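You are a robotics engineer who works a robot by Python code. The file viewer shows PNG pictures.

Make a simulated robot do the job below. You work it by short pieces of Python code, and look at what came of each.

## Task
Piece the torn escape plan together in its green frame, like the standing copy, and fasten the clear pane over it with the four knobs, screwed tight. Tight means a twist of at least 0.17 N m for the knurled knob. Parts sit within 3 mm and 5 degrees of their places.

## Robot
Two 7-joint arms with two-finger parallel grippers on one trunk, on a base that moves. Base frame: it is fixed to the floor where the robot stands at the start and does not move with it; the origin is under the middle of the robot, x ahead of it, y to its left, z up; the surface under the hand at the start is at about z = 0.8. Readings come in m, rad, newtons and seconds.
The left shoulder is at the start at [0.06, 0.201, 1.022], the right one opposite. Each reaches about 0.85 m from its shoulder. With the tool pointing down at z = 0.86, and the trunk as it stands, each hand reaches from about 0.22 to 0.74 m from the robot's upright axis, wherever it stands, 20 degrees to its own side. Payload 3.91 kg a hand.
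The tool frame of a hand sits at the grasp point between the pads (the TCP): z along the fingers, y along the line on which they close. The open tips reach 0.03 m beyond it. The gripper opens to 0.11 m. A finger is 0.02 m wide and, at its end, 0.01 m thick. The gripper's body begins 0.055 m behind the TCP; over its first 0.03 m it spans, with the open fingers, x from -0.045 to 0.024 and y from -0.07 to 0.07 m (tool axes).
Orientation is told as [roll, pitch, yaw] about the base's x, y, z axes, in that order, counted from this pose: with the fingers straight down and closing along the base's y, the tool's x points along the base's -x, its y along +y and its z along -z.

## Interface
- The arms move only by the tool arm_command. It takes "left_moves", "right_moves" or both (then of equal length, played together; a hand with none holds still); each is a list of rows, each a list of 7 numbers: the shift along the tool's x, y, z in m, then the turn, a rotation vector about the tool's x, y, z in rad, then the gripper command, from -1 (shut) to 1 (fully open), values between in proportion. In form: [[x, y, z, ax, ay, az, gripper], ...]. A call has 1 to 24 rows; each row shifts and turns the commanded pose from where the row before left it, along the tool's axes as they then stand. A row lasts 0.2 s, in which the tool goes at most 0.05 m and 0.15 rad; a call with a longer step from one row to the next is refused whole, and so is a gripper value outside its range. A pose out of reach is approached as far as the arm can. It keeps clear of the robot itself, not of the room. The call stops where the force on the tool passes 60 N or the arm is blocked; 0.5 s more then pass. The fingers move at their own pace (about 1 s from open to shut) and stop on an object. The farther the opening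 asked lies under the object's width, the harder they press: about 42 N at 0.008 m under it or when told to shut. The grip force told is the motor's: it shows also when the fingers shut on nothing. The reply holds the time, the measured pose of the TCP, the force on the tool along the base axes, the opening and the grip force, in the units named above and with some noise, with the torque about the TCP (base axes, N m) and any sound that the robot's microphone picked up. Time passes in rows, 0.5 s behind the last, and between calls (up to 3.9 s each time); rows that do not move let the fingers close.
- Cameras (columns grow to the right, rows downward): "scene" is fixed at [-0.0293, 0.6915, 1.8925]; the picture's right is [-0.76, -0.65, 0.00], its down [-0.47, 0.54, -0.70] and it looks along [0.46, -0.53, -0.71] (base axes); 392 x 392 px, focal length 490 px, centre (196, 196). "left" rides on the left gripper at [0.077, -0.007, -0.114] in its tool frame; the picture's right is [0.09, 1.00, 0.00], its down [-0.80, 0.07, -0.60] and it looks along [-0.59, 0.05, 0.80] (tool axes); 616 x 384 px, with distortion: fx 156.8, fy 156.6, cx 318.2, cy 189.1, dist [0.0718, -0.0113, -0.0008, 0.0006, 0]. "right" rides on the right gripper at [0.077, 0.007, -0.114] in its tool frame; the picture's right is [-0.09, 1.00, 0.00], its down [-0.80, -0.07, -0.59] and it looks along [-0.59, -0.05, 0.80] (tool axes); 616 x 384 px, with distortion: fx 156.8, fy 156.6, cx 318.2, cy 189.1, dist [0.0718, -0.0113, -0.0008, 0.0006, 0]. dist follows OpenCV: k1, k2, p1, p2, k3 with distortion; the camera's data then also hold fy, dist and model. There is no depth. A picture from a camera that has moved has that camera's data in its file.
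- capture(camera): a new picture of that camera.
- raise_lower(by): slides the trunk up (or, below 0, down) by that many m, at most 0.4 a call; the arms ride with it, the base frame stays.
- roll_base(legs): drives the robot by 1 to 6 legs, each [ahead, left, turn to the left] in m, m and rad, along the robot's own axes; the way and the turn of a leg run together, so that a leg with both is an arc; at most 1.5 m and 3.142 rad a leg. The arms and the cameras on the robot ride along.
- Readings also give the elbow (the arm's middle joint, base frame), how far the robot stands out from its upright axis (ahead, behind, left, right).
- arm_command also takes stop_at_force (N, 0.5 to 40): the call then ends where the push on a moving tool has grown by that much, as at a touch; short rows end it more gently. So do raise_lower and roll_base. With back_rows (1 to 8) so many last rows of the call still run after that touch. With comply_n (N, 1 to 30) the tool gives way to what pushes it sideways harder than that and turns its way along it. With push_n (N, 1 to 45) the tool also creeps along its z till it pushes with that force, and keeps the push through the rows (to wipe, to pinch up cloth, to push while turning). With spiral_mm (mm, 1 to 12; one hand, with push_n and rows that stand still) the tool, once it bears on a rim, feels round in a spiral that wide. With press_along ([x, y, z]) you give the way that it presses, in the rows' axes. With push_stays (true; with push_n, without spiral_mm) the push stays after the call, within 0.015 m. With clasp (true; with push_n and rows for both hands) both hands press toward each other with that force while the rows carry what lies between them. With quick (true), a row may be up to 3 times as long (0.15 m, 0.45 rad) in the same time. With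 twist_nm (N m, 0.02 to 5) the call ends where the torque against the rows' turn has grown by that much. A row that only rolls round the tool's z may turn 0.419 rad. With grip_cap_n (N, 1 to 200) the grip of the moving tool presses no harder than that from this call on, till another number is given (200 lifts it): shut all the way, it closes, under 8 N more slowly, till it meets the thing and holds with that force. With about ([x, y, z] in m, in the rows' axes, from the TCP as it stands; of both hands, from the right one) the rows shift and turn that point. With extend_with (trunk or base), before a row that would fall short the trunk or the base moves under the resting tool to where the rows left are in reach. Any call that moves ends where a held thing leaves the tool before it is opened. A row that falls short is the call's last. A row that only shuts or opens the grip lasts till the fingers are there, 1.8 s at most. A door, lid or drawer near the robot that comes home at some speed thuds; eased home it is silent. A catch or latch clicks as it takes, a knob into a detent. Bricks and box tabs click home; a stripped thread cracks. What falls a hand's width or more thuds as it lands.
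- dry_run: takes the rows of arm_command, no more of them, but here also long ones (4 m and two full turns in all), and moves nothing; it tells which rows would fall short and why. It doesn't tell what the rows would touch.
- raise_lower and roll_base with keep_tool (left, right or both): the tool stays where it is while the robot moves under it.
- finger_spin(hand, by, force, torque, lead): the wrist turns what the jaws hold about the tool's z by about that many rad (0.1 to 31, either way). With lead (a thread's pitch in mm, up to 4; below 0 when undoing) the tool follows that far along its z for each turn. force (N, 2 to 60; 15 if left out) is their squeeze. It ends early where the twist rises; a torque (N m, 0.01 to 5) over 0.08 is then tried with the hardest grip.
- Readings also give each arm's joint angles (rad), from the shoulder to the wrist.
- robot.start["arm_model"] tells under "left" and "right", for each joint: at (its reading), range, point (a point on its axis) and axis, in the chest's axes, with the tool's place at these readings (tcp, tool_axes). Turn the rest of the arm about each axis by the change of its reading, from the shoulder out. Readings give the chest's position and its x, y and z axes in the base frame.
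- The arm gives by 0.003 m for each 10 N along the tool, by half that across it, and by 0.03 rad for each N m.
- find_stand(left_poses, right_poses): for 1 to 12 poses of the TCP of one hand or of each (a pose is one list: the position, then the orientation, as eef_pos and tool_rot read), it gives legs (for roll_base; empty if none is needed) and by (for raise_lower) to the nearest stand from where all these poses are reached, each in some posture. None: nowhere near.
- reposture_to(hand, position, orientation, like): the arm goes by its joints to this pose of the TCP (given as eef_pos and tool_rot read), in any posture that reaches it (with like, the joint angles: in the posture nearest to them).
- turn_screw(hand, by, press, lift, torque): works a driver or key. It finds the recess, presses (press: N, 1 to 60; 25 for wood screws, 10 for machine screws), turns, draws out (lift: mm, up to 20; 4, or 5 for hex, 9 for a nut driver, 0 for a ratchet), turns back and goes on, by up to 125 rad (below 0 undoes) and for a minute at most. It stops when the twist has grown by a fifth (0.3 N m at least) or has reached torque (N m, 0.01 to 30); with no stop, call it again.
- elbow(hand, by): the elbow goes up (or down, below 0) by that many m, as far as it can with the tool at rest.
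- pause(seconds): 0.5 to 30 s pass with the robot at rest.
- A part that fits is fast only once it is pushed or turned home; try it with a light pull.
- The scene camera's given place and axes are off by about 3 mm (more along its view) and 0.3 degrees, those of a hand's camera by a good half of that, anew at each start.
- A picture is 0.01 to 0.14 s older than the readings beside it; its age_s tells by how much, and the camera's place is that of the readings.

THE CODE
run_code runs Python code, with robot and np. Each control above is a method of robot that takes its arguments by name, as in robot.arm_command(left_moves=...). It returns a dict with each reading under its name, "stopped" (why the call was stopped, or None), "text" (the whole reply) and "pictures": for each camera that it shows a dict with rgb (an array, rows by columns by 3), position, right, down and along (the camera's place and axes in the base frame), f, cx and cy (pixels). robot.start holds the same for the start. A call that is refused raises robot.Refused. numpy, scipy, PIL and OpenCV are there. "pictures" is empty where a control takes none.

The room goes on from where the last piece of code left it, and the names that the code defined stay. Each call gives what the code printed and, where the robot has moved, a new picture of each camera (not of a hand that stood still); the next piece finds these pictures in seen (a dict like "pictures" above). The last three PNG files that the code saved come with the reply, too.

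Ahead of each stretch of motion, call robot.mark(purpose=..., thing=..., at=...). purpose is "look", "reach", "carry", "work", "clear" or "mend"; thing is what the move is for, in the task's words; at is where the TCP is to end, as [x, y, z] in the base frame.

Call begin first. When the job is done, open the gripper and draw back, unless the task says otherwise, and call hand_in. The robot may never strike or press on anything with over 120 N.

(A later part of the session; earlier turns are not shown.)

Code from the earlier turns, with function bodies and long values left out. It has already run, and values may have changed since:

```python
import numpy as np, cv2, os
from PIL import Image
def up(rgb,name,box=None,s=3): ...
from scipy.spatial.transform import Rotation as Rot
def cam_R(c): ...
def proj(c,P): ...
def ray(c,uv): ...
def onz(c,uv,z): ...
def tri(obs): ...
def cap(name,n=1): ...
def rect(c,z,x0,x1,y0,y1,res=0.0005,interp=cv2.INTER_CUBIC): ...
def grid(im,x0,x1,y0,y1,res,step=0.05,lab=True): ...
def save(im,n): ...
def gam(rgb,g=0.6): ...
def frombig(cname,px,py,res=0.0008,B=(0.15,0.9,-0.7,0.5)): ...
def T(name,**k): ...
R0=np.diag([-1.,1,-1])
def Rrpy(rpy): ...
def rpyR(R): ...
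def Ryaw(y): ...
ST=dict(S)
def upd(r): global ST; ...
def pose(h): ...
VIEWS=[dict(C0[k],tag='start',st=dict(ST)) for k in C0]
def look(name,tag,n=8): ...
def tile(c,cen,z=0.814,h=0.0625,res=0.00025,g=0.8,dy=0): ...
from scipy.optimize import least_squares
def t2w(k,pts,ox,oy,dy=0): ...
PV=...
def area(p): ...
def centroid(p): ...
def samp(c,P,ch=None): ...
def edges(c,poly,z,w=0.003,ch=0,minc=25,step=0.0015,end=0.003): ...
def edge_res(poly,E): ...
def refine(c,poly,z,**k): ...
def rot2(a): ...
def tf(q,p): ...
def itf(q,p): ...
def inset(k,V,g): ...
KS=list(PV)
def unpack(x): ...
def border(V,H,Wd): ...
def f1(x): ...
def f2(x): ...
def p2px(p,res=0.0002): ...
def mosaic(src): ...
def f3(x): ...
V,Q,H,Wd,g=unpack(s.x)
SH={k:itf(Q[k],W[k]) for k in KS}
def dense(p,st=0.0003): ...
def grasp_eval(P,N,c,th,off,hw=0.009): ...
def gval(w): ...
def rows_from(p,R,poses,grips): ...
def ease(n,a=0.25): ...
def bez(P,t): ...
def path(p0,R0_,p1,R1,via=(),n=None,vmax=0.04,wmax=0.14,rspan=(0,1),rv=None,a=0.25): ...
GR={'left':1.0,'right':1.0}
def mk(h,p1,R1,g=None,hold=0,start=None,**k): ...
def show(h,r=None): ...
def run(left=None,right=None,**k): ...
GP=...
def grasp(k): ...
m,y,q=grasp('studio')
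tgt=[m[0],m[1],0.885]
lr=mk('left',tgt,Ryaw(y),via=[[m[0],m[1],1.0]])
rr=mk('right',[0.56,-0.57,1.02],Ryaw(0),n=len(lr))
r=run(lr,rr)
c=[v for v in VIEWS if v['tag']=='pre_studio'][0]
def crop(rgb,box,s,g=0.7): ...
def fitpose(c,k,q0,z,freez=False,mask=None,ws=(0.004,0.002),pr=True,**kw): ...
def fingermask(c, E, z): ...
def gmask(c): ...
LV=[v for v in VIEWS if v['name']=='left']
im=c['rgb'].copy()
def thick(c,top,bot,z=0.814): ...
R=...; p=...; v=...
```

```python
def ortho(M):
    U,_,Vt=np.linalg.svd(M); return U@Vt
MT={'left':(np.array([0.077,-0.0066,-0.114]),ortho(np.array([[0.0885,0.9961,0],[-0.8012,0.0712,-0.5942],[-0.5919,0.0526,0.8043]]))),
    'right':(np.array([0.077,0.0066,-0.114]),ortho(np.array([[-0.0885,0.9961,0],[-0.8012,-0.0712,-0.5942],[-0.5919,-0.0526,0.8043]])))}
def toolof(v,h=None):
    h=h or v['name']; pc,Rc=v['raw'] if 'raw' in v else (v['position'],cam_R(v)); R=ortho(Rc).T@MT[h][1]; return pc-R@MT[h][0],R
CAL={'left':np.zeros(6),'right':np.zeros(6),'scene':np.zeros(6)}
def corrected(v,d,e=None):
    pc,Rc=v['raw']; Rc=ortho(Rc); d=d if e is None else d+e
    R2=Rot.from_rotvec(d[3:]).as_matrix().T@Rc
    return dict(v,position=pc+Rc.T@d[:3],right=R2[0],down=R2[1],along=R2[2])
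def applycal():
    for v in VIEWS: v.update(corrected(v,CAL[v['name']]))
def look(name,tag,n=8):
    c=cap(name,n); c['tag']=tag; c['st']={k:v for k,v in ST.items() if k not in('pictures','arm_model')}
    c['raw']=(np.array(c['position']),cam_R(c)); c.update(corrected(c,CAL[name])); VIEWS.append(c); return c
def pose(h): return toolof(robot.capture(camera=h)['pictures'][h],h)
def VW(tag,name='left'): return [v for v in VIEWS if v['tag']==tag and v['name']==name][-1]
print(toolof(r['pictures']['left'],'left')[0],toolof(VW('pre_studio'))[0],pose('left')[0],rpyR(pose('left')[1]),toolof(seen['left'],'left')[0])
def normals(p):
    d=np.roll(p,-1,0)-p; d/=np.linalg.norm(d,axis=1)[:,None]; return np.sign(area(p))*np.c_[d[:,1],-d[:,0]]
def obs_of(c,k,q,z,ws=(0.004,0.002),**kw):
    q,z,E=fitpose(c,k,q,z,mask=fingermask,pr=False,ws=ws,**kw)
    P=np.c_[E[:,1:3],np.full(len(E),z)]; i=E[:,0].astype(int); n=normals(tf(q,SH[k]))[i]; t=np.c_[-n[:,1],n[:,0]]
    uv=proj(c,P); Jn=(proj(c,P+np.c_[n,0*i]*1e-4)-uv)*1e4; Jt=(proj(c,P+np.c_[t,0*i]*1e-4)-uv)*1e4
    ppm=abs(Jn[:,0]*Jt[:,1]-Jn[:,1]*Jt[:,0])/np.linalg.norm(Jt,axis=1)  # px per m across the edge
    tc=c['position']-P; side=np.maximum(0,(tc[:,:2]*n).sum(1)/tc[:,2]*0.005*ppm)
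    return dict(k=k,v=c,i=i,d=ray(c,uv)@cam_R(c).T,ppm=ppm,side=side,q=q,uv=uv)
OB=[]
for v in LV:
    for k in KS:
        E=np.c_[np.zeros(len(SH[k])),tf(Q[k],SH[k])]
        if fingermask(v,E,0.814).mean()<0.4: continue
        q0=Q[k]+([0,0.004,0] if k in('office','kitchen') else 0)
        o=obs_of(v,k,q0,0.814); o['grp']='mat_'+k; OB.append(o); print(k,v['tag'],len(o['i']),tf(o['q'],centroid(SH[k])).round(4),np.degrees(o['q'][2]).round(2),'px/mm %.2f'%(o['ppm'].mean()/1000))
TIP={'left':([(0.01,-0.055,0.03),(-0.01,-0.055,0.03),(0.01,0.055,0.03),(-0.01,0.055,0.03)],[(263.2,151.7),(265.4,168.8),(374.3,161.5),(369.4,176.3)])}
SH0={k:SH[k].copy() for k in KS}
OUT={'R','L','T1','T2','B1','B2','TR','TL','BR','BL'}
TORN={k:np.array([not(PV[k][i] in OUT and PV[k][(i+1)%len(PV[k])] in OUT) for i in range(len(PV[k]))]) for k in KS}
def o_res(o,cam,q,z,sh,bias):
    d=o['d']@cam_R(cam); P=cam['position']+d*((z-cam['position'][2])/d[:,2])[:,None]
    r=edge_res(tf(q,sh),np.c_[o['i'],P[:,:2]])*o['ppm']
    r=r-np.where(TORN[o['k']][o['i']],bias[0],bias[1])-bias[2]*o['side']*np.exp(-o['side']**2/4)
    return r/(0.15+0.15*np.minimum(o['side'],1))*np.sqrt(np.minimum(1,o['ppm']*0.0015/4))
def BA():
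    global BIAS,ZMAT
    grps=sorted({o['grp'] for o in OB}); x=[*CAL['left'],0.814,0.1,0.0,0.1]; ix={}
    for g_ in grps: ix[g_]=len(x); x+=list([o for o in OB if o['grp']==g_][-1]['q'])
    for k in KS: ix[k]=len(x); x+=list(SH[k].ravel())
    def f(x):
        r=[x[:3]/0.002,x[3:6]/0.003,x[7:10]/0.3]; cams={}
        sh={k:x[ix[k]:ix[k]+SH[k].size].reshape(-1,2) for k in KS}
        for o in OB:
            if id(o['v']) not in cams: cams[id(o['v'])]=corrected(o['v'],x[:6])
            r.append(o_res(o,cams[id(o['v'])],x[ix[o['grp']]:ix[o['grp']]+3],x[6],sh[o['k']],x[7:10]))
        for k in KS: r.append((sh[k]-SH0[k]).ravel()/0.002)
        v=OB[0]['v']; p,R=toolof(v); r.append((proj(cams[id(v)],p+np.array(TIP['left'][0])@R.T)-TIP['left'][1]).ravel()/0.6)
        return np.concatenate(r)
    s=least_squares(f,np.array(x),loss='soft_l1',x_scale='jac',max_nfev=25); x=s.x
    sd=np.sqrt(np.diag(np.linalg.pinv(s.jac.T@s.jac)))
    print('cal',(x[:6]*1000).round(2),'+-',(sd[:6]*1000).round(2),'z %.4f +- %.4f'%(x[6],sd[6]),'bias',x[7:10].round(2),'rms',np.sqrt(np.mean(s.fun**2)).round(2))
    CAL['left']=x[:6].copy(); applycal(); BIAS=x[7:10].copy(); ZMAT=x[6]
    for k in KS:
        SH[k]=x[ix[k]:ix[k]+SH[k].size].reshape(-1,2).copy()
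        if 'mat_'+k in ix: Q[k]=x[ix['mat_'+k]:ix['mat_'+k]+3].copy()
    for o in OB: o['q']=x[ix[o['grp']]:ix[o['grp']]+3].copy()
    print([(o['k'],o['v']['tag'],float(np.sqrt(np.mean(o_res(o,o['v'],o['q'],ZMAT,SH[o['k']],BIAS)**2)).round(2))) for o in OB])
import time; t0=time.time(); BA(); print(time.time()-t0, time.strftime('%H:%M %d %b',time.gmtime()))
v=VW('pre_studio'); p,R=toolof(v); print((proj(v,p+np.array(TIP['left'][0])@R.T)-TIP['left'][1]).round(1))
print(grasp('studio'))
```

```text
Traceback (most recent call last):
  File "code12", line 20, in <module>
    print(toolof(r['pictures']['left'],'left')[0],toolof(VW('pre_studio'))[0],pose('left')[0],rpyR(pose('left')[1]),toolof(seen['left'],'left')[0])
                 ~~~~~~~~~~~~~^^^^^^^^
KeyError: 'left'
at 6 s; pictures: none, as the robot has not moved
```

```python
print(toolof(VW('pre_studio'))[0],pose('left')[0],rpyR(pose('left')[1]),toolof(seen['left'],'left')[0])
def normals(p):
    d=np.roll(p,-1,0)-p; d/=np.linalg.norm(d,axis=1)[:,None]; return np.sign(area(p))*np.c_[d[:,1],-d[:,0]]
def obs_of(c,k,q,z,ws=(0.004,0.002),**kw):
    q,z,E=fitpose(c,k,q,z,mask=fingermask,pr=False,ws=ws,**kw)
    P=np.c_[E[:,1:3],np.full(len(E),z)]; i=E[:,0].astype(int); n=normals(tf(q,SH[k]))[i]; t=np.c_[-n[:,1],n[:,0]]
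    uv=proj(c,P); Jn=(proj(c,P+np.c_[n,0*i]*1e-4)-uv)*1e4; Jt=(proj(c,P+np.c_[t,0*i]*1e-4)-uv)*1e4
    ppm=abs(Jn[:,0]*Jt[:,1]-Jn[:,1]*Jt[:,0])/np.linalg.norm(Jt,axis=1)  # px per m across the edge
    tc=c['position']-P; side=np.maximum(0,(tc[:,:2]*n).sum(1)/tc[:,2]*0.005*ppm)
    return dict(k=k,v=c,i=i,d=ray(c,uv)@cam_R(c).T,ppm=ppm,side=side,q=q,uv=uv)
OB=[]
applycal()
for v in LV:
    for k in KS:
        E=np.c_[np.zeros(len(SH[k])),tf(Q[k],SH[k])]
        if fingermask(v,E,0.814).mean()<0.4: continue
        q0=Q[k]+([0,0.004,0] if k in('office','kitchen') else 0)
        o=obs_of(v,k,q0,0.814); o['grp']='mat_'+k; OB.append(o); print(k,v['tag'],len(o['i']),tf(o['q'],centroid(SH[k])).round(4),np.degrees(o['q'][2]).round(2),'px/mm %.2f'%(o['ppm'].mean()/1000))
TIP={'left':([(0.01,-0.055,0.03),(-0.01,-0.055,0.03),(0.01,0.055,0.03),(-0.01,0.055,0.03)],[(263.2,151.7),(265.4,168.8),(374.3,161.5),(369.4,176.3)])}
SH0={k:SH[k].copy() for k in KS}
OUT={'R','L','T1','T2','B1','B2','TR','TL','BR','BL'}
TORN={k:np.array([not(PV[k][i] in OUT and PV[k][(i+1)%len(PV[k])] in OUT) for i in range(len(PV[k]))]) for k in KS}
def o_res(o,cam,q,z,sh,bias):
    d=o['d']@cam_R(cam); P=cam['position']+d*((z-cam['position'][2])/d[:,2])[:,None]
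    r=edge_res(tf(q,sh),np.c_[o['i'],P[:,:2]])*o['ppm']
    r=r-np.where(TORN[o['k']][o['i']],bias[0],bias[1])-bias[2]*o['side']*np.exp(-o['side']**2/4)
    return r/(0.15+0.15*np.minimum(o['side'],1))*np.sqrt(np.minimum(1,o['ppm']*0.0015/4))
def BA():
    global BIAS,ZMAT
    grps=sorted({o['grp'] for o in OB}); x=[*CAL['left'],0.814,0.1,0.0,0.1]; ix={}
    for g_ in grps: ix[g_]=len(x); x+=list([o for o in OB if o['grp']==g_][-1]['q'])
    for k in KS: ix[k]=len(x); x+=list(SH[k].ravel())
    def f(x):
        r=[x[:3]/0.002,x[3:6]/0.003,x[7:10]/0.3]; cams={}
        sh={k:x[ix[k]:ix[k]+SH[k].size].reshape(-1,2) for k in KS}
        for o in OB:
            if id(o['v']) not in cams: cams[id(o['v'])]=corrected(o['v'],x[:6])
            r.append(o_res(o,cams[id(o['v'])],x[ix[o['grp']]:ix[o['grp']]+3],x[6],sh[o['k']],x[7:10]))
        for k in KS: r.append((sh[k]-SH0[k]).ravel()/0.002)
        v=OB[0]['v']; p,R=toolof(v); r.append((proj(cams[id(v)],p+np.array(TIP['left'][0])@R.T)-TIP['left'][1]).ravel()/0.6)
        return np.concatenate(r)
    s=least_squares(f,np.array(x),loss='soft_l1',x_scale='jac',max_nfev=25); x=s.x
    sd=np.sqrt(np.diag(np.linalg.pinv(s.jac.T@s.jac)))
    print('cal',(x[:6]*1000).round(2),'+-',(sd[:6]*1000).round(2),'z %.4f +- %.4f'%(x[6],sd[6]),'bias',x[7:10].round(2),'rms',np.sqrt(np.mean(s.fun**2)).round(2))
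    CAL['left']=x[:6].copy(); applycal(); BIAS=x[7:10].copy(); ZMAT=x[6]
    for k in KS:
        SH[k]=x[ix[k]:ix[k]+SH[k].size].reshape(-1,2).copy()
        if 'mat_'+k in ix: Q[k]=x[ix['mat_'+k]:ix['mat_'+k]+3].copy()
    for o in OB: o['q']=x[ix[o['grp']]:ix[o['grp']]+3].copy()
    print([(o['k'],o['v']['tag'],float(np.sqrt(np.mean(o_res(o,o['v'],o['q'],ZMAT,SH[o['k']],BIAS)**2)).round(2))) for o in OB])
import time; t0=time.time(); BA(); print(time.time()-t0)
v=VW('pre_studio'); p,R=toolof(v); print((proj(v,p+np.array(TIP['left'][0])@R.T)-TIP['left'][1]).round(1))
print(grasp('studio'))
```

```text
[0.47962212 0.30062087 0.8878361 ] [0.47962212 0.30062087 0.8878361 ] [ 0.00411558 -0.00398792  1.38420468] [0.47962212 0.30062087 0.8878361 ]
studio start 167 [0.4758 0.2944] 171.17 px/mm 0.46
centre start 122 [0.5014 0.0542] 25.68 px/mm 0.48
studio base1 168 [0.4766 0.2957] 171.29 px/mm 0.83
stairs base1 174 [0.6072 0.31  ] -9.26 px/mm 0.48
centre base1 158 [0.5029 0.0544] 25.97 px/mm 0.75
meeting base1 186 [0.6333 0.0685] 76.28 px/mm 0.47
store base1 148 [0.7626 0.0822] -93.9 px/mm 0.35
office base1 110 [0.7496 0.2038] -34.02 px/mm 0.33
kitchen base1 68 [0.738  0.3232] 105.49 px/mm 0.36
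studio pre_studio 168 [0.4761 0.2968] 171.22 px/mm 0.81
stairs pre_studio 101 [0.6067 0.3112] -8.86 px/mm 0.79
office pre_studio 85 [0.7513 0.2025] -33.17 px/mm 0.94
kitchen pre_studio 133 [0.7387 0.3242] 105.51 px/mm 0.70
cal [ 0.65  1.18 -3.11 -1.54  3.69 -4.41] +- [0.28 0.59 0.85 1.09 0.61 0.49] z 0.8176 +- 0.0010 bias [ 0.22 -0.01  0.35] rms 0.43
[('studio', 'start', 0.34), ('centre', 'start', 0.45), ('studio', 'base1', 0.43), ('stairs', 'base1', 0.29), ('centre', 'base1', 0.38), ('meeting', 'base1', 0.28), ('store', 'base1', 0.23), ('office', 'base1', 0.21), ('kitchen', 'base1', 0.43), ('studio', 'pre_studio', 0.42), ('stairs', 'pre_studio', 0.58), ('office', 'pre_studio', 0.47), ('kitchen', 'pre_studio', 0.38)]
2.431898355484009
[[-1.2 -0.3]
 [-1.1  0.5]
 [-2.9 -0.5]
 [-3.6  1.3]]
(array([0.47877598, 0.29865006]), np.float64(1.3894391403828759), {'ang': np.float64(5.57795870783769), 'w': np.float64(0.08084229248448144), 'mid': array([ 0.04429247, -0.08267689]), 'fl': [np.float64(0.0176897549544844), np.float64(0.014239436484610901)], 'com': np.float64(0.009531878926737486), 'u': array([ 0.99939083, -0.0348995 ]), 't': array([-0.0348995 , -0.99939083])})
at 6 s; pictures: none, as the robot has not moved
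```

```python
CAL['left']=np.array([-0.0015,0,0,0,0,0.]); applycal()
tgt=np.array([0.4812,0.2975,0.853]); y=1.386
r=run(mk('left',tgt,Ryaw(y),g=gval(0.096),n=4,hold=1))
p,R=pose('left'); print(p-tgt,rpyR(R))
c=look('left','low_studio')
o=obs_of(c,'studio',Q['studio'],0.814); o['grp']='mat_studio'; OB.append(o); print(tf(o['q'],centroid(SH['studio'])),np.degrees(o['q'][2]))
up(c['rgb'],'a.png',(150,50,500,230),4)
```

```text
left t 6.9 pos [0.4815, 0.2958, 0.8521] rot [0.002, 0.002, 1.385] F [0.1, 0.3, -0.4] T [-0.02, 0.0, 0.0] w 0.0957 gf 0.0 q [0.279, 0.312, -0.415, 2.047, -0.26, 0.604, 0.925] stopped None
[-0.0003783  -0.00065768 -0.00150325] [0.00140645 0.00146449 1.38275397]
[0.4778597  0.29567151] 171.043815240896
at 7 s; pictures: scene, left, a.png
```

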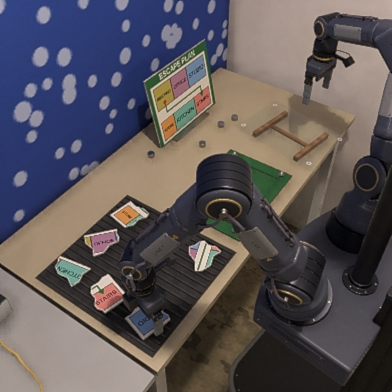

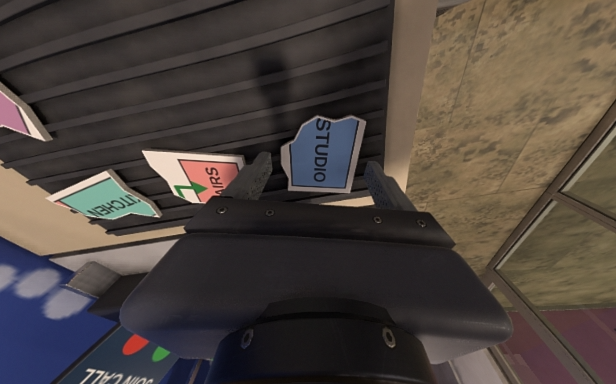

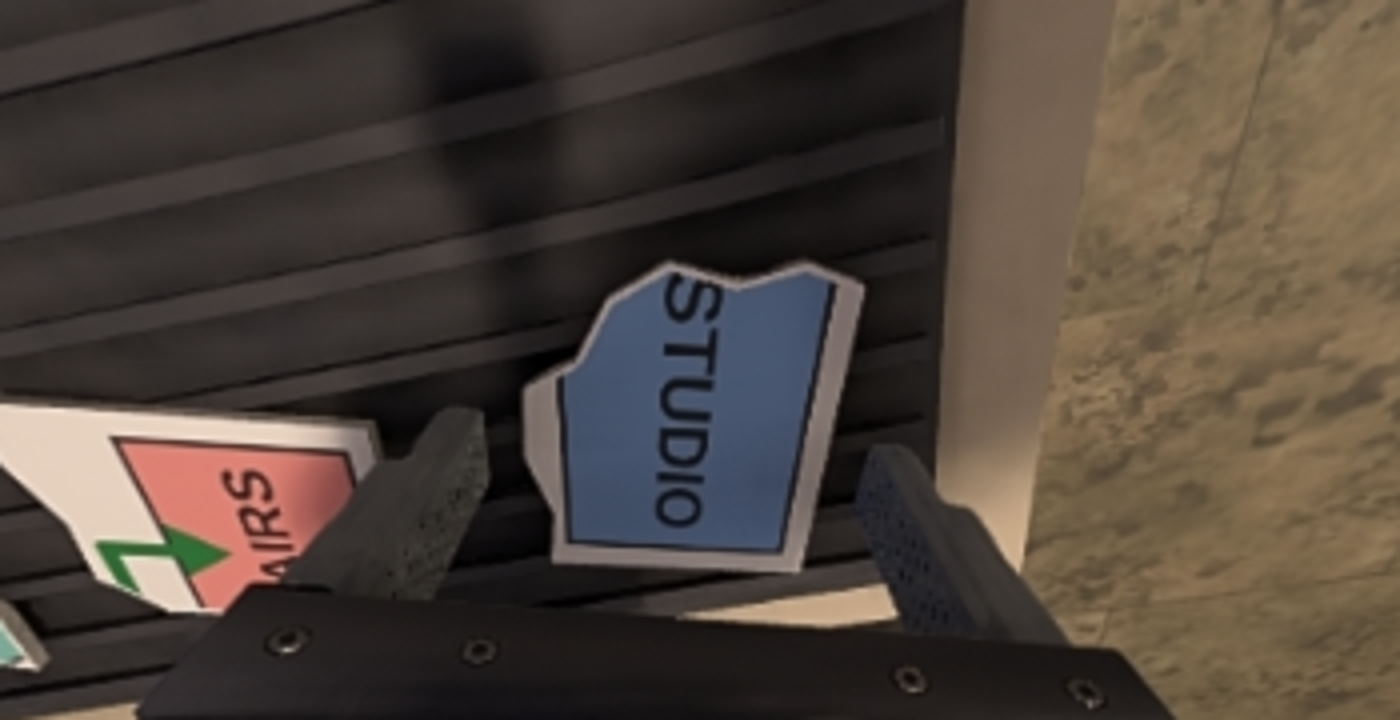

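```python
for k in('stairs','kitchen'):
    o=obs_of(c,k,Q[k]+[0.004,0.002,0],0.814); o['grp']='mat_'+k; OB.append(o); print(k,len(o['i']),tf(o['q'],centroid(SH[k])),np.degrees(o['q'][2]))
def rob(r): return np.sign(r)*np.sqrt(2*(np.sqrt(1+r*r)-1))
def BA(zprior=None,sp=(0.0004,0.001),pr=True):
    global BIAS,ZMAT
    grps=sorted({o['grp'] for o in OB}); x=[*CAL['left'],0.814,0.1,0.0,0.1]; ix={}
    for g_ in grps: ix[g_]=len(x); x+=list([o for o in OB if o['grp']==g_][-1]['q'])
    for k in KS: ix[k]=len(x); x+=list(SH[k].ravel())
    vs={id(o['v']):o['v'] for o in OB}
    for i in vs: ix[i]=len(x); x+=[0]*6
    def f(x):
        r=[x[:3]/0.0015,x[3:6]/0.003,x[7:10]/0.3]; cams={i:corrected(v,x[:6],x[ix[i]:ix[i]+6]) for i,v in vs.items()}
        sh={k:x[ix[k]:ix[k]+SH[k].size].reshape(-1,2) for k in KS}
        for o in OB: r.append(rob(1.5*o_res(o,cams[id(o['v'])],x[ix[o['grp']]:ix[o['grp']]+3],x[6],sh[o['k']],x[7:10])))
        for k in KS: r.append((sh[k]-SH0[k]).ravel()/0.005)
        for i in vs: r+= [x[ix[i]:ix[i]+3]/sp[0],x[ix[i]+3:ix[i]+6]/sp[1]]
        v=OB[0]['v']; p,R=toolof(v); r.append((proj(corrected(v,x[:6]),p+np.array(TIP['left'][0])@R.T)-TIP['left'][1]).ravel()/np.tile([0.3,0.6],4))
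        if zprior: r.append([(x[6]-zprior[0])/zprior[1]])
        return np.concatenate(r)
    s=least_squares(f,np.array(x),x_scale='jac',max_nfev=25); x=s.x
    sd=np.sqrt(np.diag(np.linalg.pinv(s.jac.T@s.jac)))
    print('cal',(x[:6]*1000).round(2),'+-',(sd[:6]*1000).round(2),'z %.4f +- %.4f'%(x[6],sd[6]),'bias',x[7:10].round(2),'cost',s.cost.round(1),len(s.fun))
    CAL['left']=x[:6].copy(); applycal(); BIAS=x[7:10].copy(); ZMAT=x[6]
    for k in KS:
        SH[k]=x[ix[k]:ix[k]+SH[k].size].reshape(-1,2).copy()
        if 'mat_'+k in ix: Q[k]=x[ix['mat_'+k]:ix['mat_'+k]+3].copy()
    for o in OB: o['q']=x[ix[o['grp']]:ix[o['grp']]+3].copy()
    if pr:
        for i,v in vs.items(): print(v['tag'],(x[ix[i]:ix[i]+6]*1000).round(2))
BA()
v=VW('pre_studio'); p,R=toolof(v); print((proj(v,p+np.array(TIP['left'][0])@R.T)-TIP['left'][1]).round(1))
print(grasp('studio'),pose('left')[0])
def overlay(c,z,B,polys=(),res=0.0002,g=0.7,pts=()):
    im=np.ascontiguousarray(gam(rect(c,z,*B,res=res),g).astype(np.uint8))
    for p,col in polys: cv2.polylines(im,[(np.c_[(B[3]-p[:,1])/res,(B[1]-p[:,0])/res]*8).round().astype(np.int32)],True,col,1,cv2.LINE_AA,3)
    return im
B=(0.42,0.82,0.13,0.38)
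save(np.hstack([overlay(VW(t),ZMAT,B,[(tf(Q[k],SH[k]),(255,0,0)) for k in KS],0.00035) for t in('pre_studio','low_studio')]),'a.png')
```

```text
stairs 93 [0.60708303 0.30971721] -9.584431829343586
kitchen 157 [0.73716141 0.32354529] 106.61366645449037
cal [-0.99  0.33 -0.77 -2.25  0.59  0.17] +- [0.25 0.35 0.4  1.18 1.31 1.57] z 0.8142 +- 0.0007 bias [0.47 0.24 0.04] cost 346.4 2389
start [ 0.96  0.41 -0.41 -0.63  1.21  0.33]
base1 [ 0.37 -0.24  0.19  0.51 -0.44  1.26]
pre_studio [-0.63 -0.98 -0.06  1.11  2.   -0.18]
low_studio [ 0.39 -0.23 -0.49 -0.05 -1.37 -1.25]
[[-0.   0.2]
 [ 0.2  1.2]
 [-0.1 -0.4]
 [-0.9  1.5]]
(array([0.48098407, 0.29824721]), np.float64(1.3831679996356874), {'ang': np.float64(5.579661604890246), 'w': np.float64(0.08049671067223063), 'mid': array([ 0.04418837, -0.08273165]), 'fl': [np.float64(0.017690169952363118), np.float64(0.014279125538097123)], 'com': np.float64(0.009453039050723842), 'u': array([ 0.99939083, -0.0348995 ]), 't': array([-0.0348995 , -0.99939083])}) [0.4808217  0.29684232 0.85149675]
at 7 s; pictures: a.png
```

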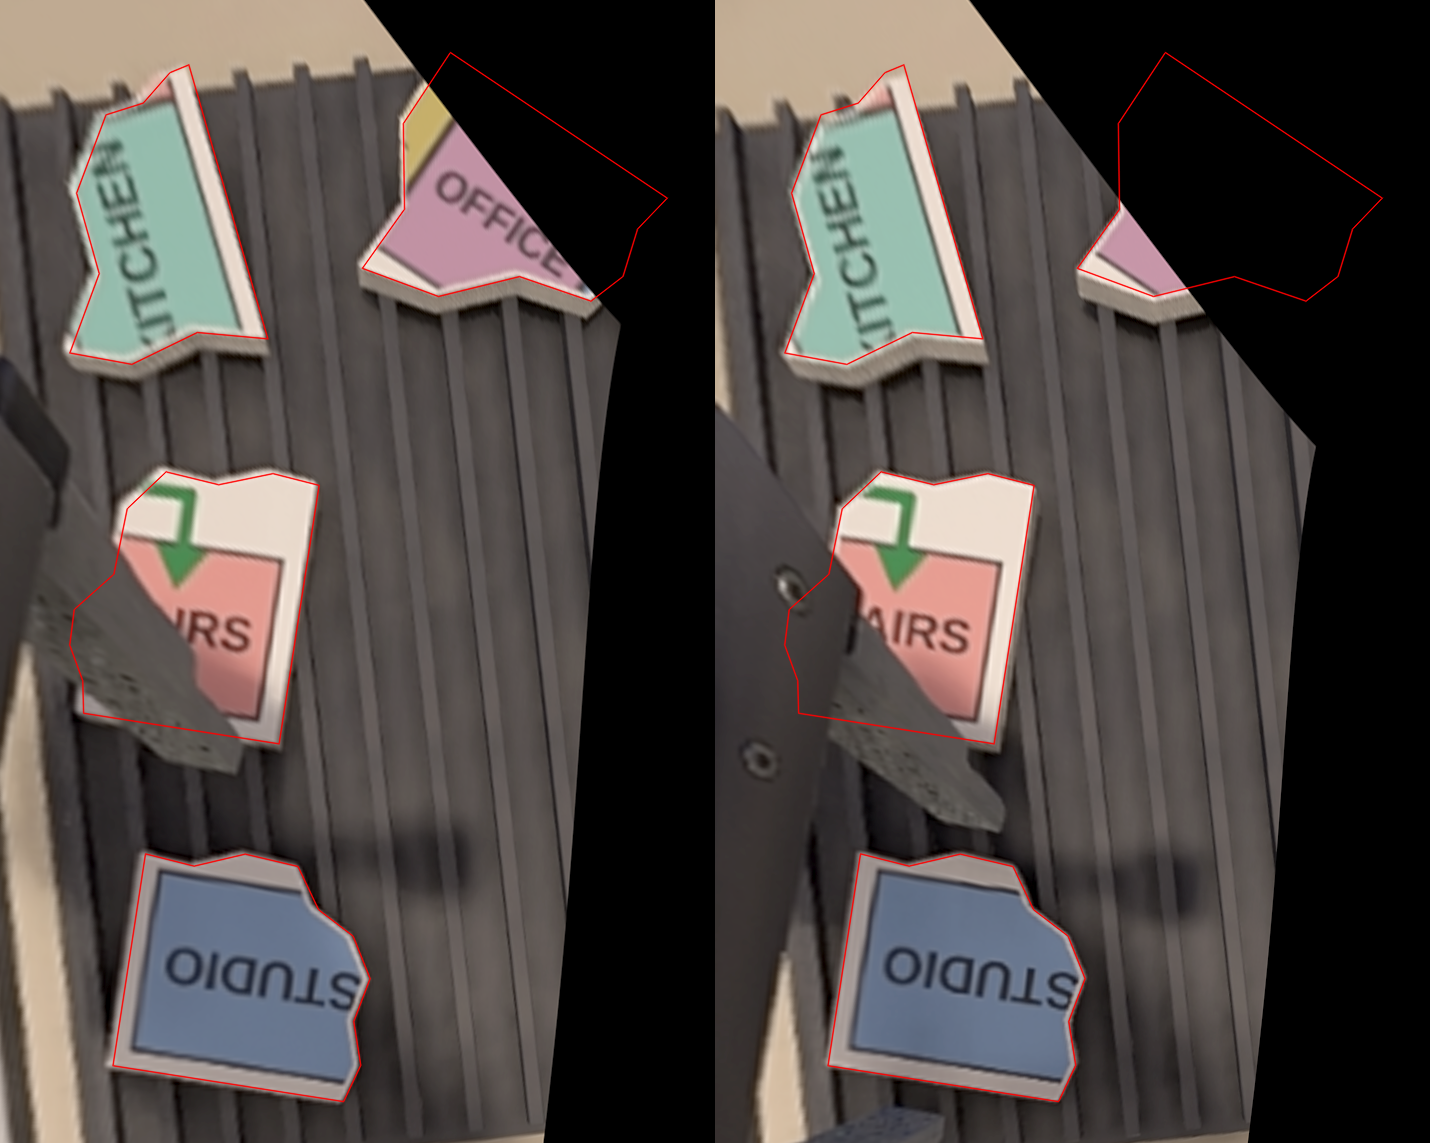

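```python
def pose(h):
    p1,R1=toolof(robot.capture(camera=h)['pictures'][h],h); p2,R2=np.array(ST[h+'_eef_pos'],float),Rrpy(ST[h+'_tool_rot'])
    return (p1+p2)/2,ortho(R1+R2)
tgt=np.array([0.4812,0.2960,0.8402])
robot.mark(purpose='reach',thing='STUDIO piece of the escape plan',at=tgt.tolist())
r=run(mk('left',tgt,Ryaw(1.383),n=3),stop_at_force=4)
p,R=pose('left'); print(p-tgt,rpyR(R))
if abs(p[2]-tgt[2])<0.0012:
    GR['left']=-1
    r=run([[0,0,0,0,0,0,-1]],grip_cap_n=10); print(r['text'])
    p,R=pose('left'); print(p-tgt,rpyR(R))
c=look('left','grip_studio'); fitpose(c,'studio',Q['studio'],0.814,mask=fingermask)
up(c['rgb'],'a.png',(220,80,420,220),7)
```

```text
left t 8.4 pos [0.4814, 0.2954, 0.84] rot [0.002, 0.002, 1.385] F [1.0, -0.1, 1.8] T [0.02, 0.02, 0.02] w 0.0956 gf 0.0 q [0.293, 0.346, -0.414, 2.051, -0.251, 0.565, 0.918] stopped stopped in row 3 (left hand): the force on the tool changed by as much as was asked; the commanded pose now lies on the row's line, as far along as the tool got
[-5.62323992e-05 -5.62878017e-05  7.49477491e-04] [1.19709103e-03 1.02401173e-03 1.38438168e+00]
left t 10.0 pos [0.4816, 0.2952, 0.8402] rot [0.0, 0.002, 1.385] F [-0.3, -0.4, 0.9] T [0.03, 0.05, 0.02] w 0.08 gf 9.3 q [0.293, 0.346, -0.412, 2.051, -0.25, 0.564, 0.916] stopped None
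clock: 10.0
left_eef_pos: [0.4816, 0.2952, 0.8402]
left_tool_rot: [0.0, 0.002, 1.385]
left_contact_force: [-0.3, -0.4, 0.9]
left_mean force: [-0.14, 0.07, 0.33]
left_wrist_torque: [0.03, 0.05, 0.02]
left_grip_width: 0.08
left_gripper_force: 9.3
left_joint angles: [0.293, 0.346, -0.412, 2.051, -0.25, 0.564, 0.916]
left_elbow: [0.3311, 0.2203, 1.3119]
right_eef_pos: [0.5578, -0.5684, 1.0221]
right_tool_rot: [0.002, 0.004, 0.004]
right_contact_force: [-0.6, -1.0, -0.1]
right_mean force: [0.18, 0.01, 0.1]
right_wrist_torque: [-0.01, 0.0, 0.0]
right_grip_width: 0.1101
right_gripper_force: 0.0
right_joint angles: [0.333, 0.211, -0.127, 1.534, -0.3, 1.257, -0.393]
right_elbow: [0.2834, -0.455, 1.3243]
left joints allow a turn about the tool's z of: [4.363, -3.316]
trunk travel left (down, up): [-0.466, 0.124]
robot x, y, heading: [0.1601, -0.1176, -0.004]
stands out: [0.452, 0.287, 0.469, 0.517]
chest position: [0.1588, -0.1192, 1.0222]
chest axes: [[1.0, -0.0059, -0.0014], [0.0059, 1.0, 0.0001], [0.0014, -0.0001, 1.0]]
[ 0.00020761 -0.00031819 -0.0001736 ] [-1.70132191e-03  1.16620202e-03  1.38367535e+00]
studio grip_studio n 134 mad 0.25 centroid [0.4778 0.2957] yaw 171.13 z 0.8140
at 10 s; pictures: scene, left, a.png
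```

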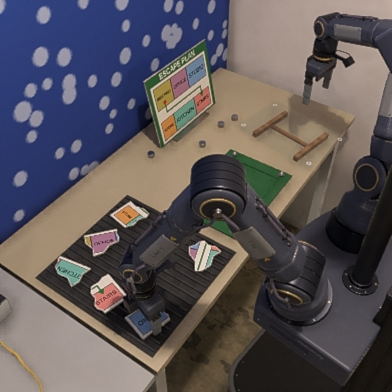

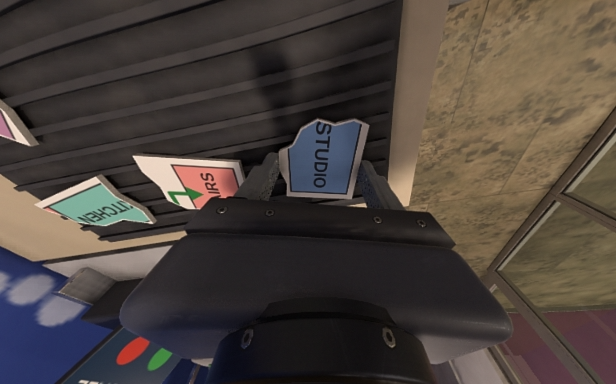

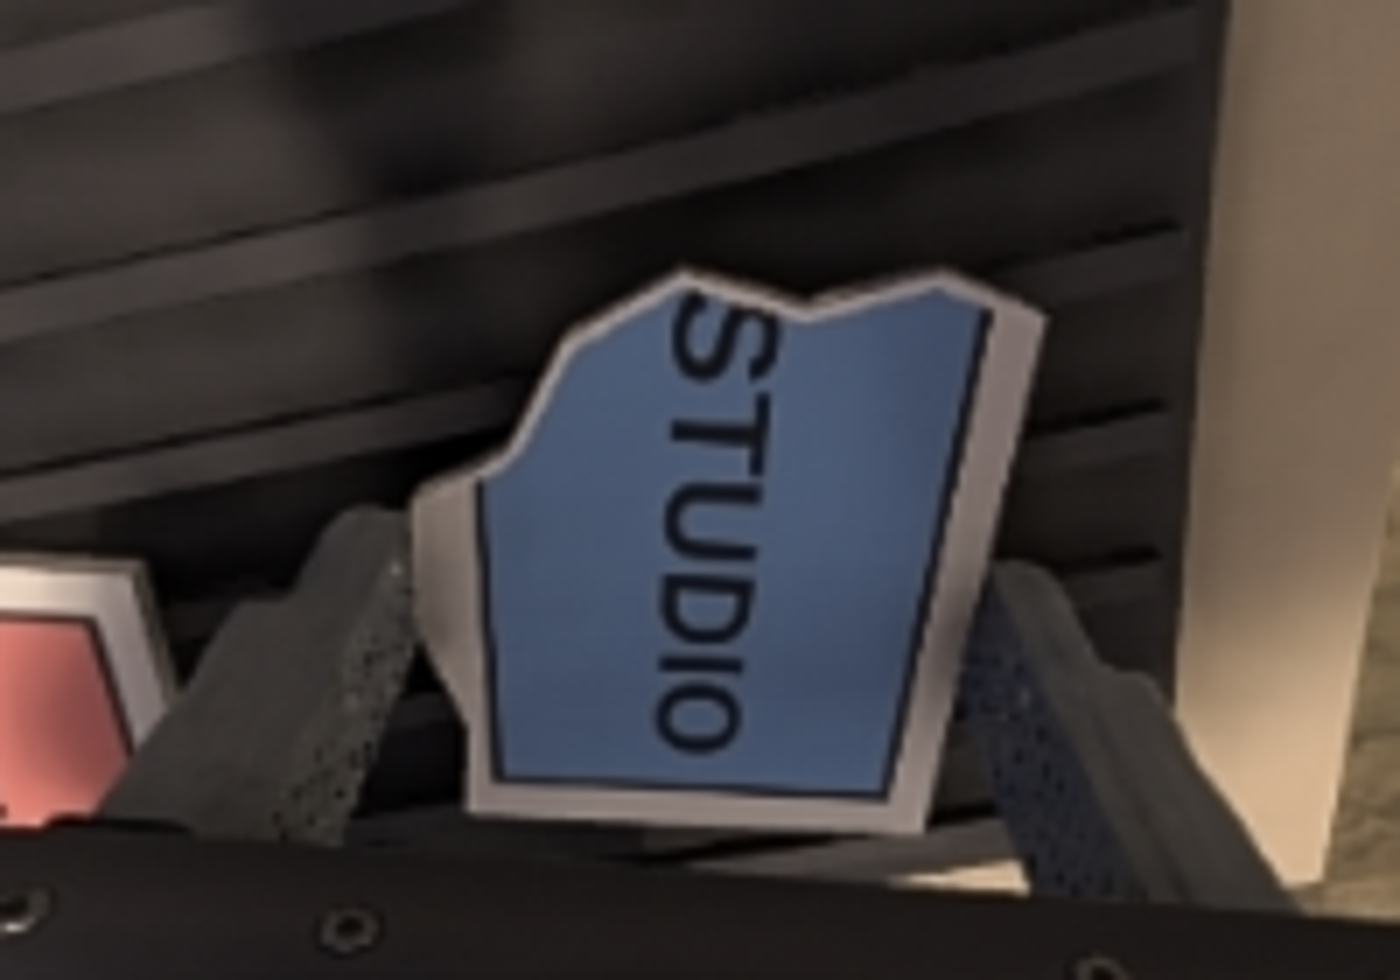

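```python
FR=np.array([0.594,-0.209,np.radians(6.1)])
def comp(a,b): return np.r_[tf(a,b[:2]),a[2]+b[2]]
def inv(a): return np.r_[itf(a,np.zeros(2)),-a[2]]
def wrap(a): return (a+np.pi)%(2*np.pi)-np.pi
def handview(c):
    # the view expressed in a level frame fixed to the tool (origin TCP, x = -tool x, z up)
    p,R=toolof(c); M=R0@R.T
    v={k:x for k,x in c.items()}; gmask(c); v['_m']=c['_m']
    v.update(position=M@(c['position']-p),right=M@c['right'],down=M@c['down'],along=M@c['along']); return v
def tool2d(p,R): return np.r_[(p+R[:,2]*0.027)[:2],rpyR(R)[2]]
def fitb(c,k,q0,z,freez=False,full=False,ws=(0.004,0.002),**kw):
    o=obs_of(c,k,q0,z,ws=ws,**kw)
    s=least_squares(lambda x:rob(1.5*o_res(o,c,x[:3],x[3] if freez else z,SH[k],BIAS)),np.r_[o['q'],z] if freez else o['q'],x_scale=0.001)
    o['q']=s.x[:3]; o['z']=s.x[3] if freez else z; o['rms']=np.sqrt(np.mean(s.fun**2)); return o
def inhand(c,k,q0,z=-0.025):
    o=fitb(handview(c),k,q0,z,freez=True); print('in hand',k,tf(o['q'],centroid(SH[k])).round(4),np.degrees(o['q'][2]).round(2),'z %.4f rms %.2f n %d'%(o['z'],o['rms'],len(o['i']))); return o['q'],o['z']
c=VW('grip_studio'); IH,zh=inhand(c,'studio',comp(inv(tool2d(*toolof(c))),Q['studio']))
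def carry(k,IH,z=0.85,hgt=0.93,dry=False):
    t=comp(FR,inv(IH)); p,R=pose('left'); tgt=np.r_[t[:2],z]; dy=wrap(t[2]-rpyR(R)[2])
    rows=mk('left',tgt,Ryaw(t[2]),via=[[p[0],p[1],hgt],[p[0],p[1],hgt],[t[0],t[1],hgt],[t[0],t[1],hgt]],rspan=(0.04,0.96),wmax=0.148,a=0.15,hold=1)
    print(tgt,np.degrees(t[2]),np.degrees(dy),len(rows))
    if dry: print(robot.dry_run(left_moves=rows[:24])['text']); return
    robot.mark(purpose='carry',thing=NAME[k],at=[float(t[0]),float(t[1]),0.836]); run(rows)
    p,R=pose('left'); print('err',(p-tgt).round(4),rpyR(R).round(4),t[2])
NAME={k:k.upper()+' piece of the escape plan' for k in KS}; NAME['centre']='middle piece of the escape plan'
carry('studio',IH,dry=True)
```

```text
in hand studio [-0.001   0.0035] 92.02 z -0.0263 rms 0.90 n 134
[ 0.64652475 -0.28454029  0.85      ] -85.91933984687465 -165.1980978328043 26
every row is in reach
at 10 s; pictures: scene
```

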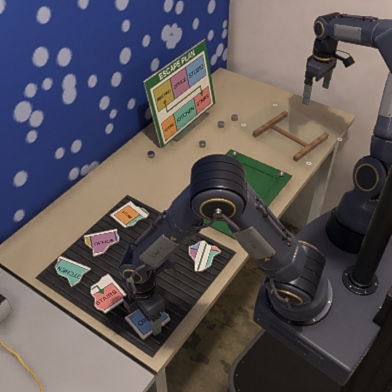

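```python
def carry(k,IH,z=0.85,hgt=0.92,dry=False,rspan=(0.04,0.96),a=0.25,sh=(0,0)):
    t=comp(comp(FR,np.r_[sh,0]),inv(IH)); p,R=pose('left'); tgt=np.r_[t[:2],z]; dy=wrap(t[2]-rpyR(R)[2])
    rows=mk('left',tgt,Ryaw(t[2]),via=[[p[0],p[1],hgt],[p[0],p[1],hgt],[t[0],t[1],hgt],[t[0],t[1],hgt]],rspan=rspan,wmax=0.148,a=a,hold=1)
    if len(rows)==25: rows=rows[:24]
    print(tgt,np.degrees(t[2]),np.degrees(dy),len(rows))
    txt=robot.dry_run(left_moves=rows[:24])['text']; print(txt)
    if dry or not txt.startswith('every row'): return
    robot.mark(purpose='carry',thing=NAME[k],at=[float(t[0]),float(t[1]),0.836]); run(rows)
    p,R=pose('left'); print('err',(p-tgt).round(4),rpyR(R).round(4),t[2])
carry('studio',IH,rspan=(0.02,0.98),a=0.15)
c=look('left','hover_studio',12); look('right','hover_studio')
IH,zh=inhand(c,'studio',IH,zh)
up(gam(c['rgb'],0.7),'a.png',(180,0,616,230),3.5)
B=(0.43,0.75,-0.41,-0.11)
save(grid(gam(rect(c,0.806,*B,res=0.00025),0.7).astype(np.uint8),*B,0.00025),'b.png')
```

```text
[ 0.64652475 -0.28454029  0.85      ] -85.91933984687465 -165.1980978328043 24
every row is in reach
left t 15.9 pos [0.6471, -0.2845, 0.8503] rot [0.002, -0.002, -1.498] F [1.1, 0.0, -0.2] T [-0.03, -0.01, 0.0] w 0.08 gf 9.2 q [-0.504, 1.262, 0.382, 1.061, -0.695, 1.189, -0.445] stopped None
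err [0.0004 0.0002 0.0005] [ 0.0026 -0.0022 -1.4982] -1.4995753714679232
in hand studio [-0.001   0.0035] 92.06 z -0.0263 rms 0.93 n 133
at 16 s; pictures: scene, left, a.png, b.png
```

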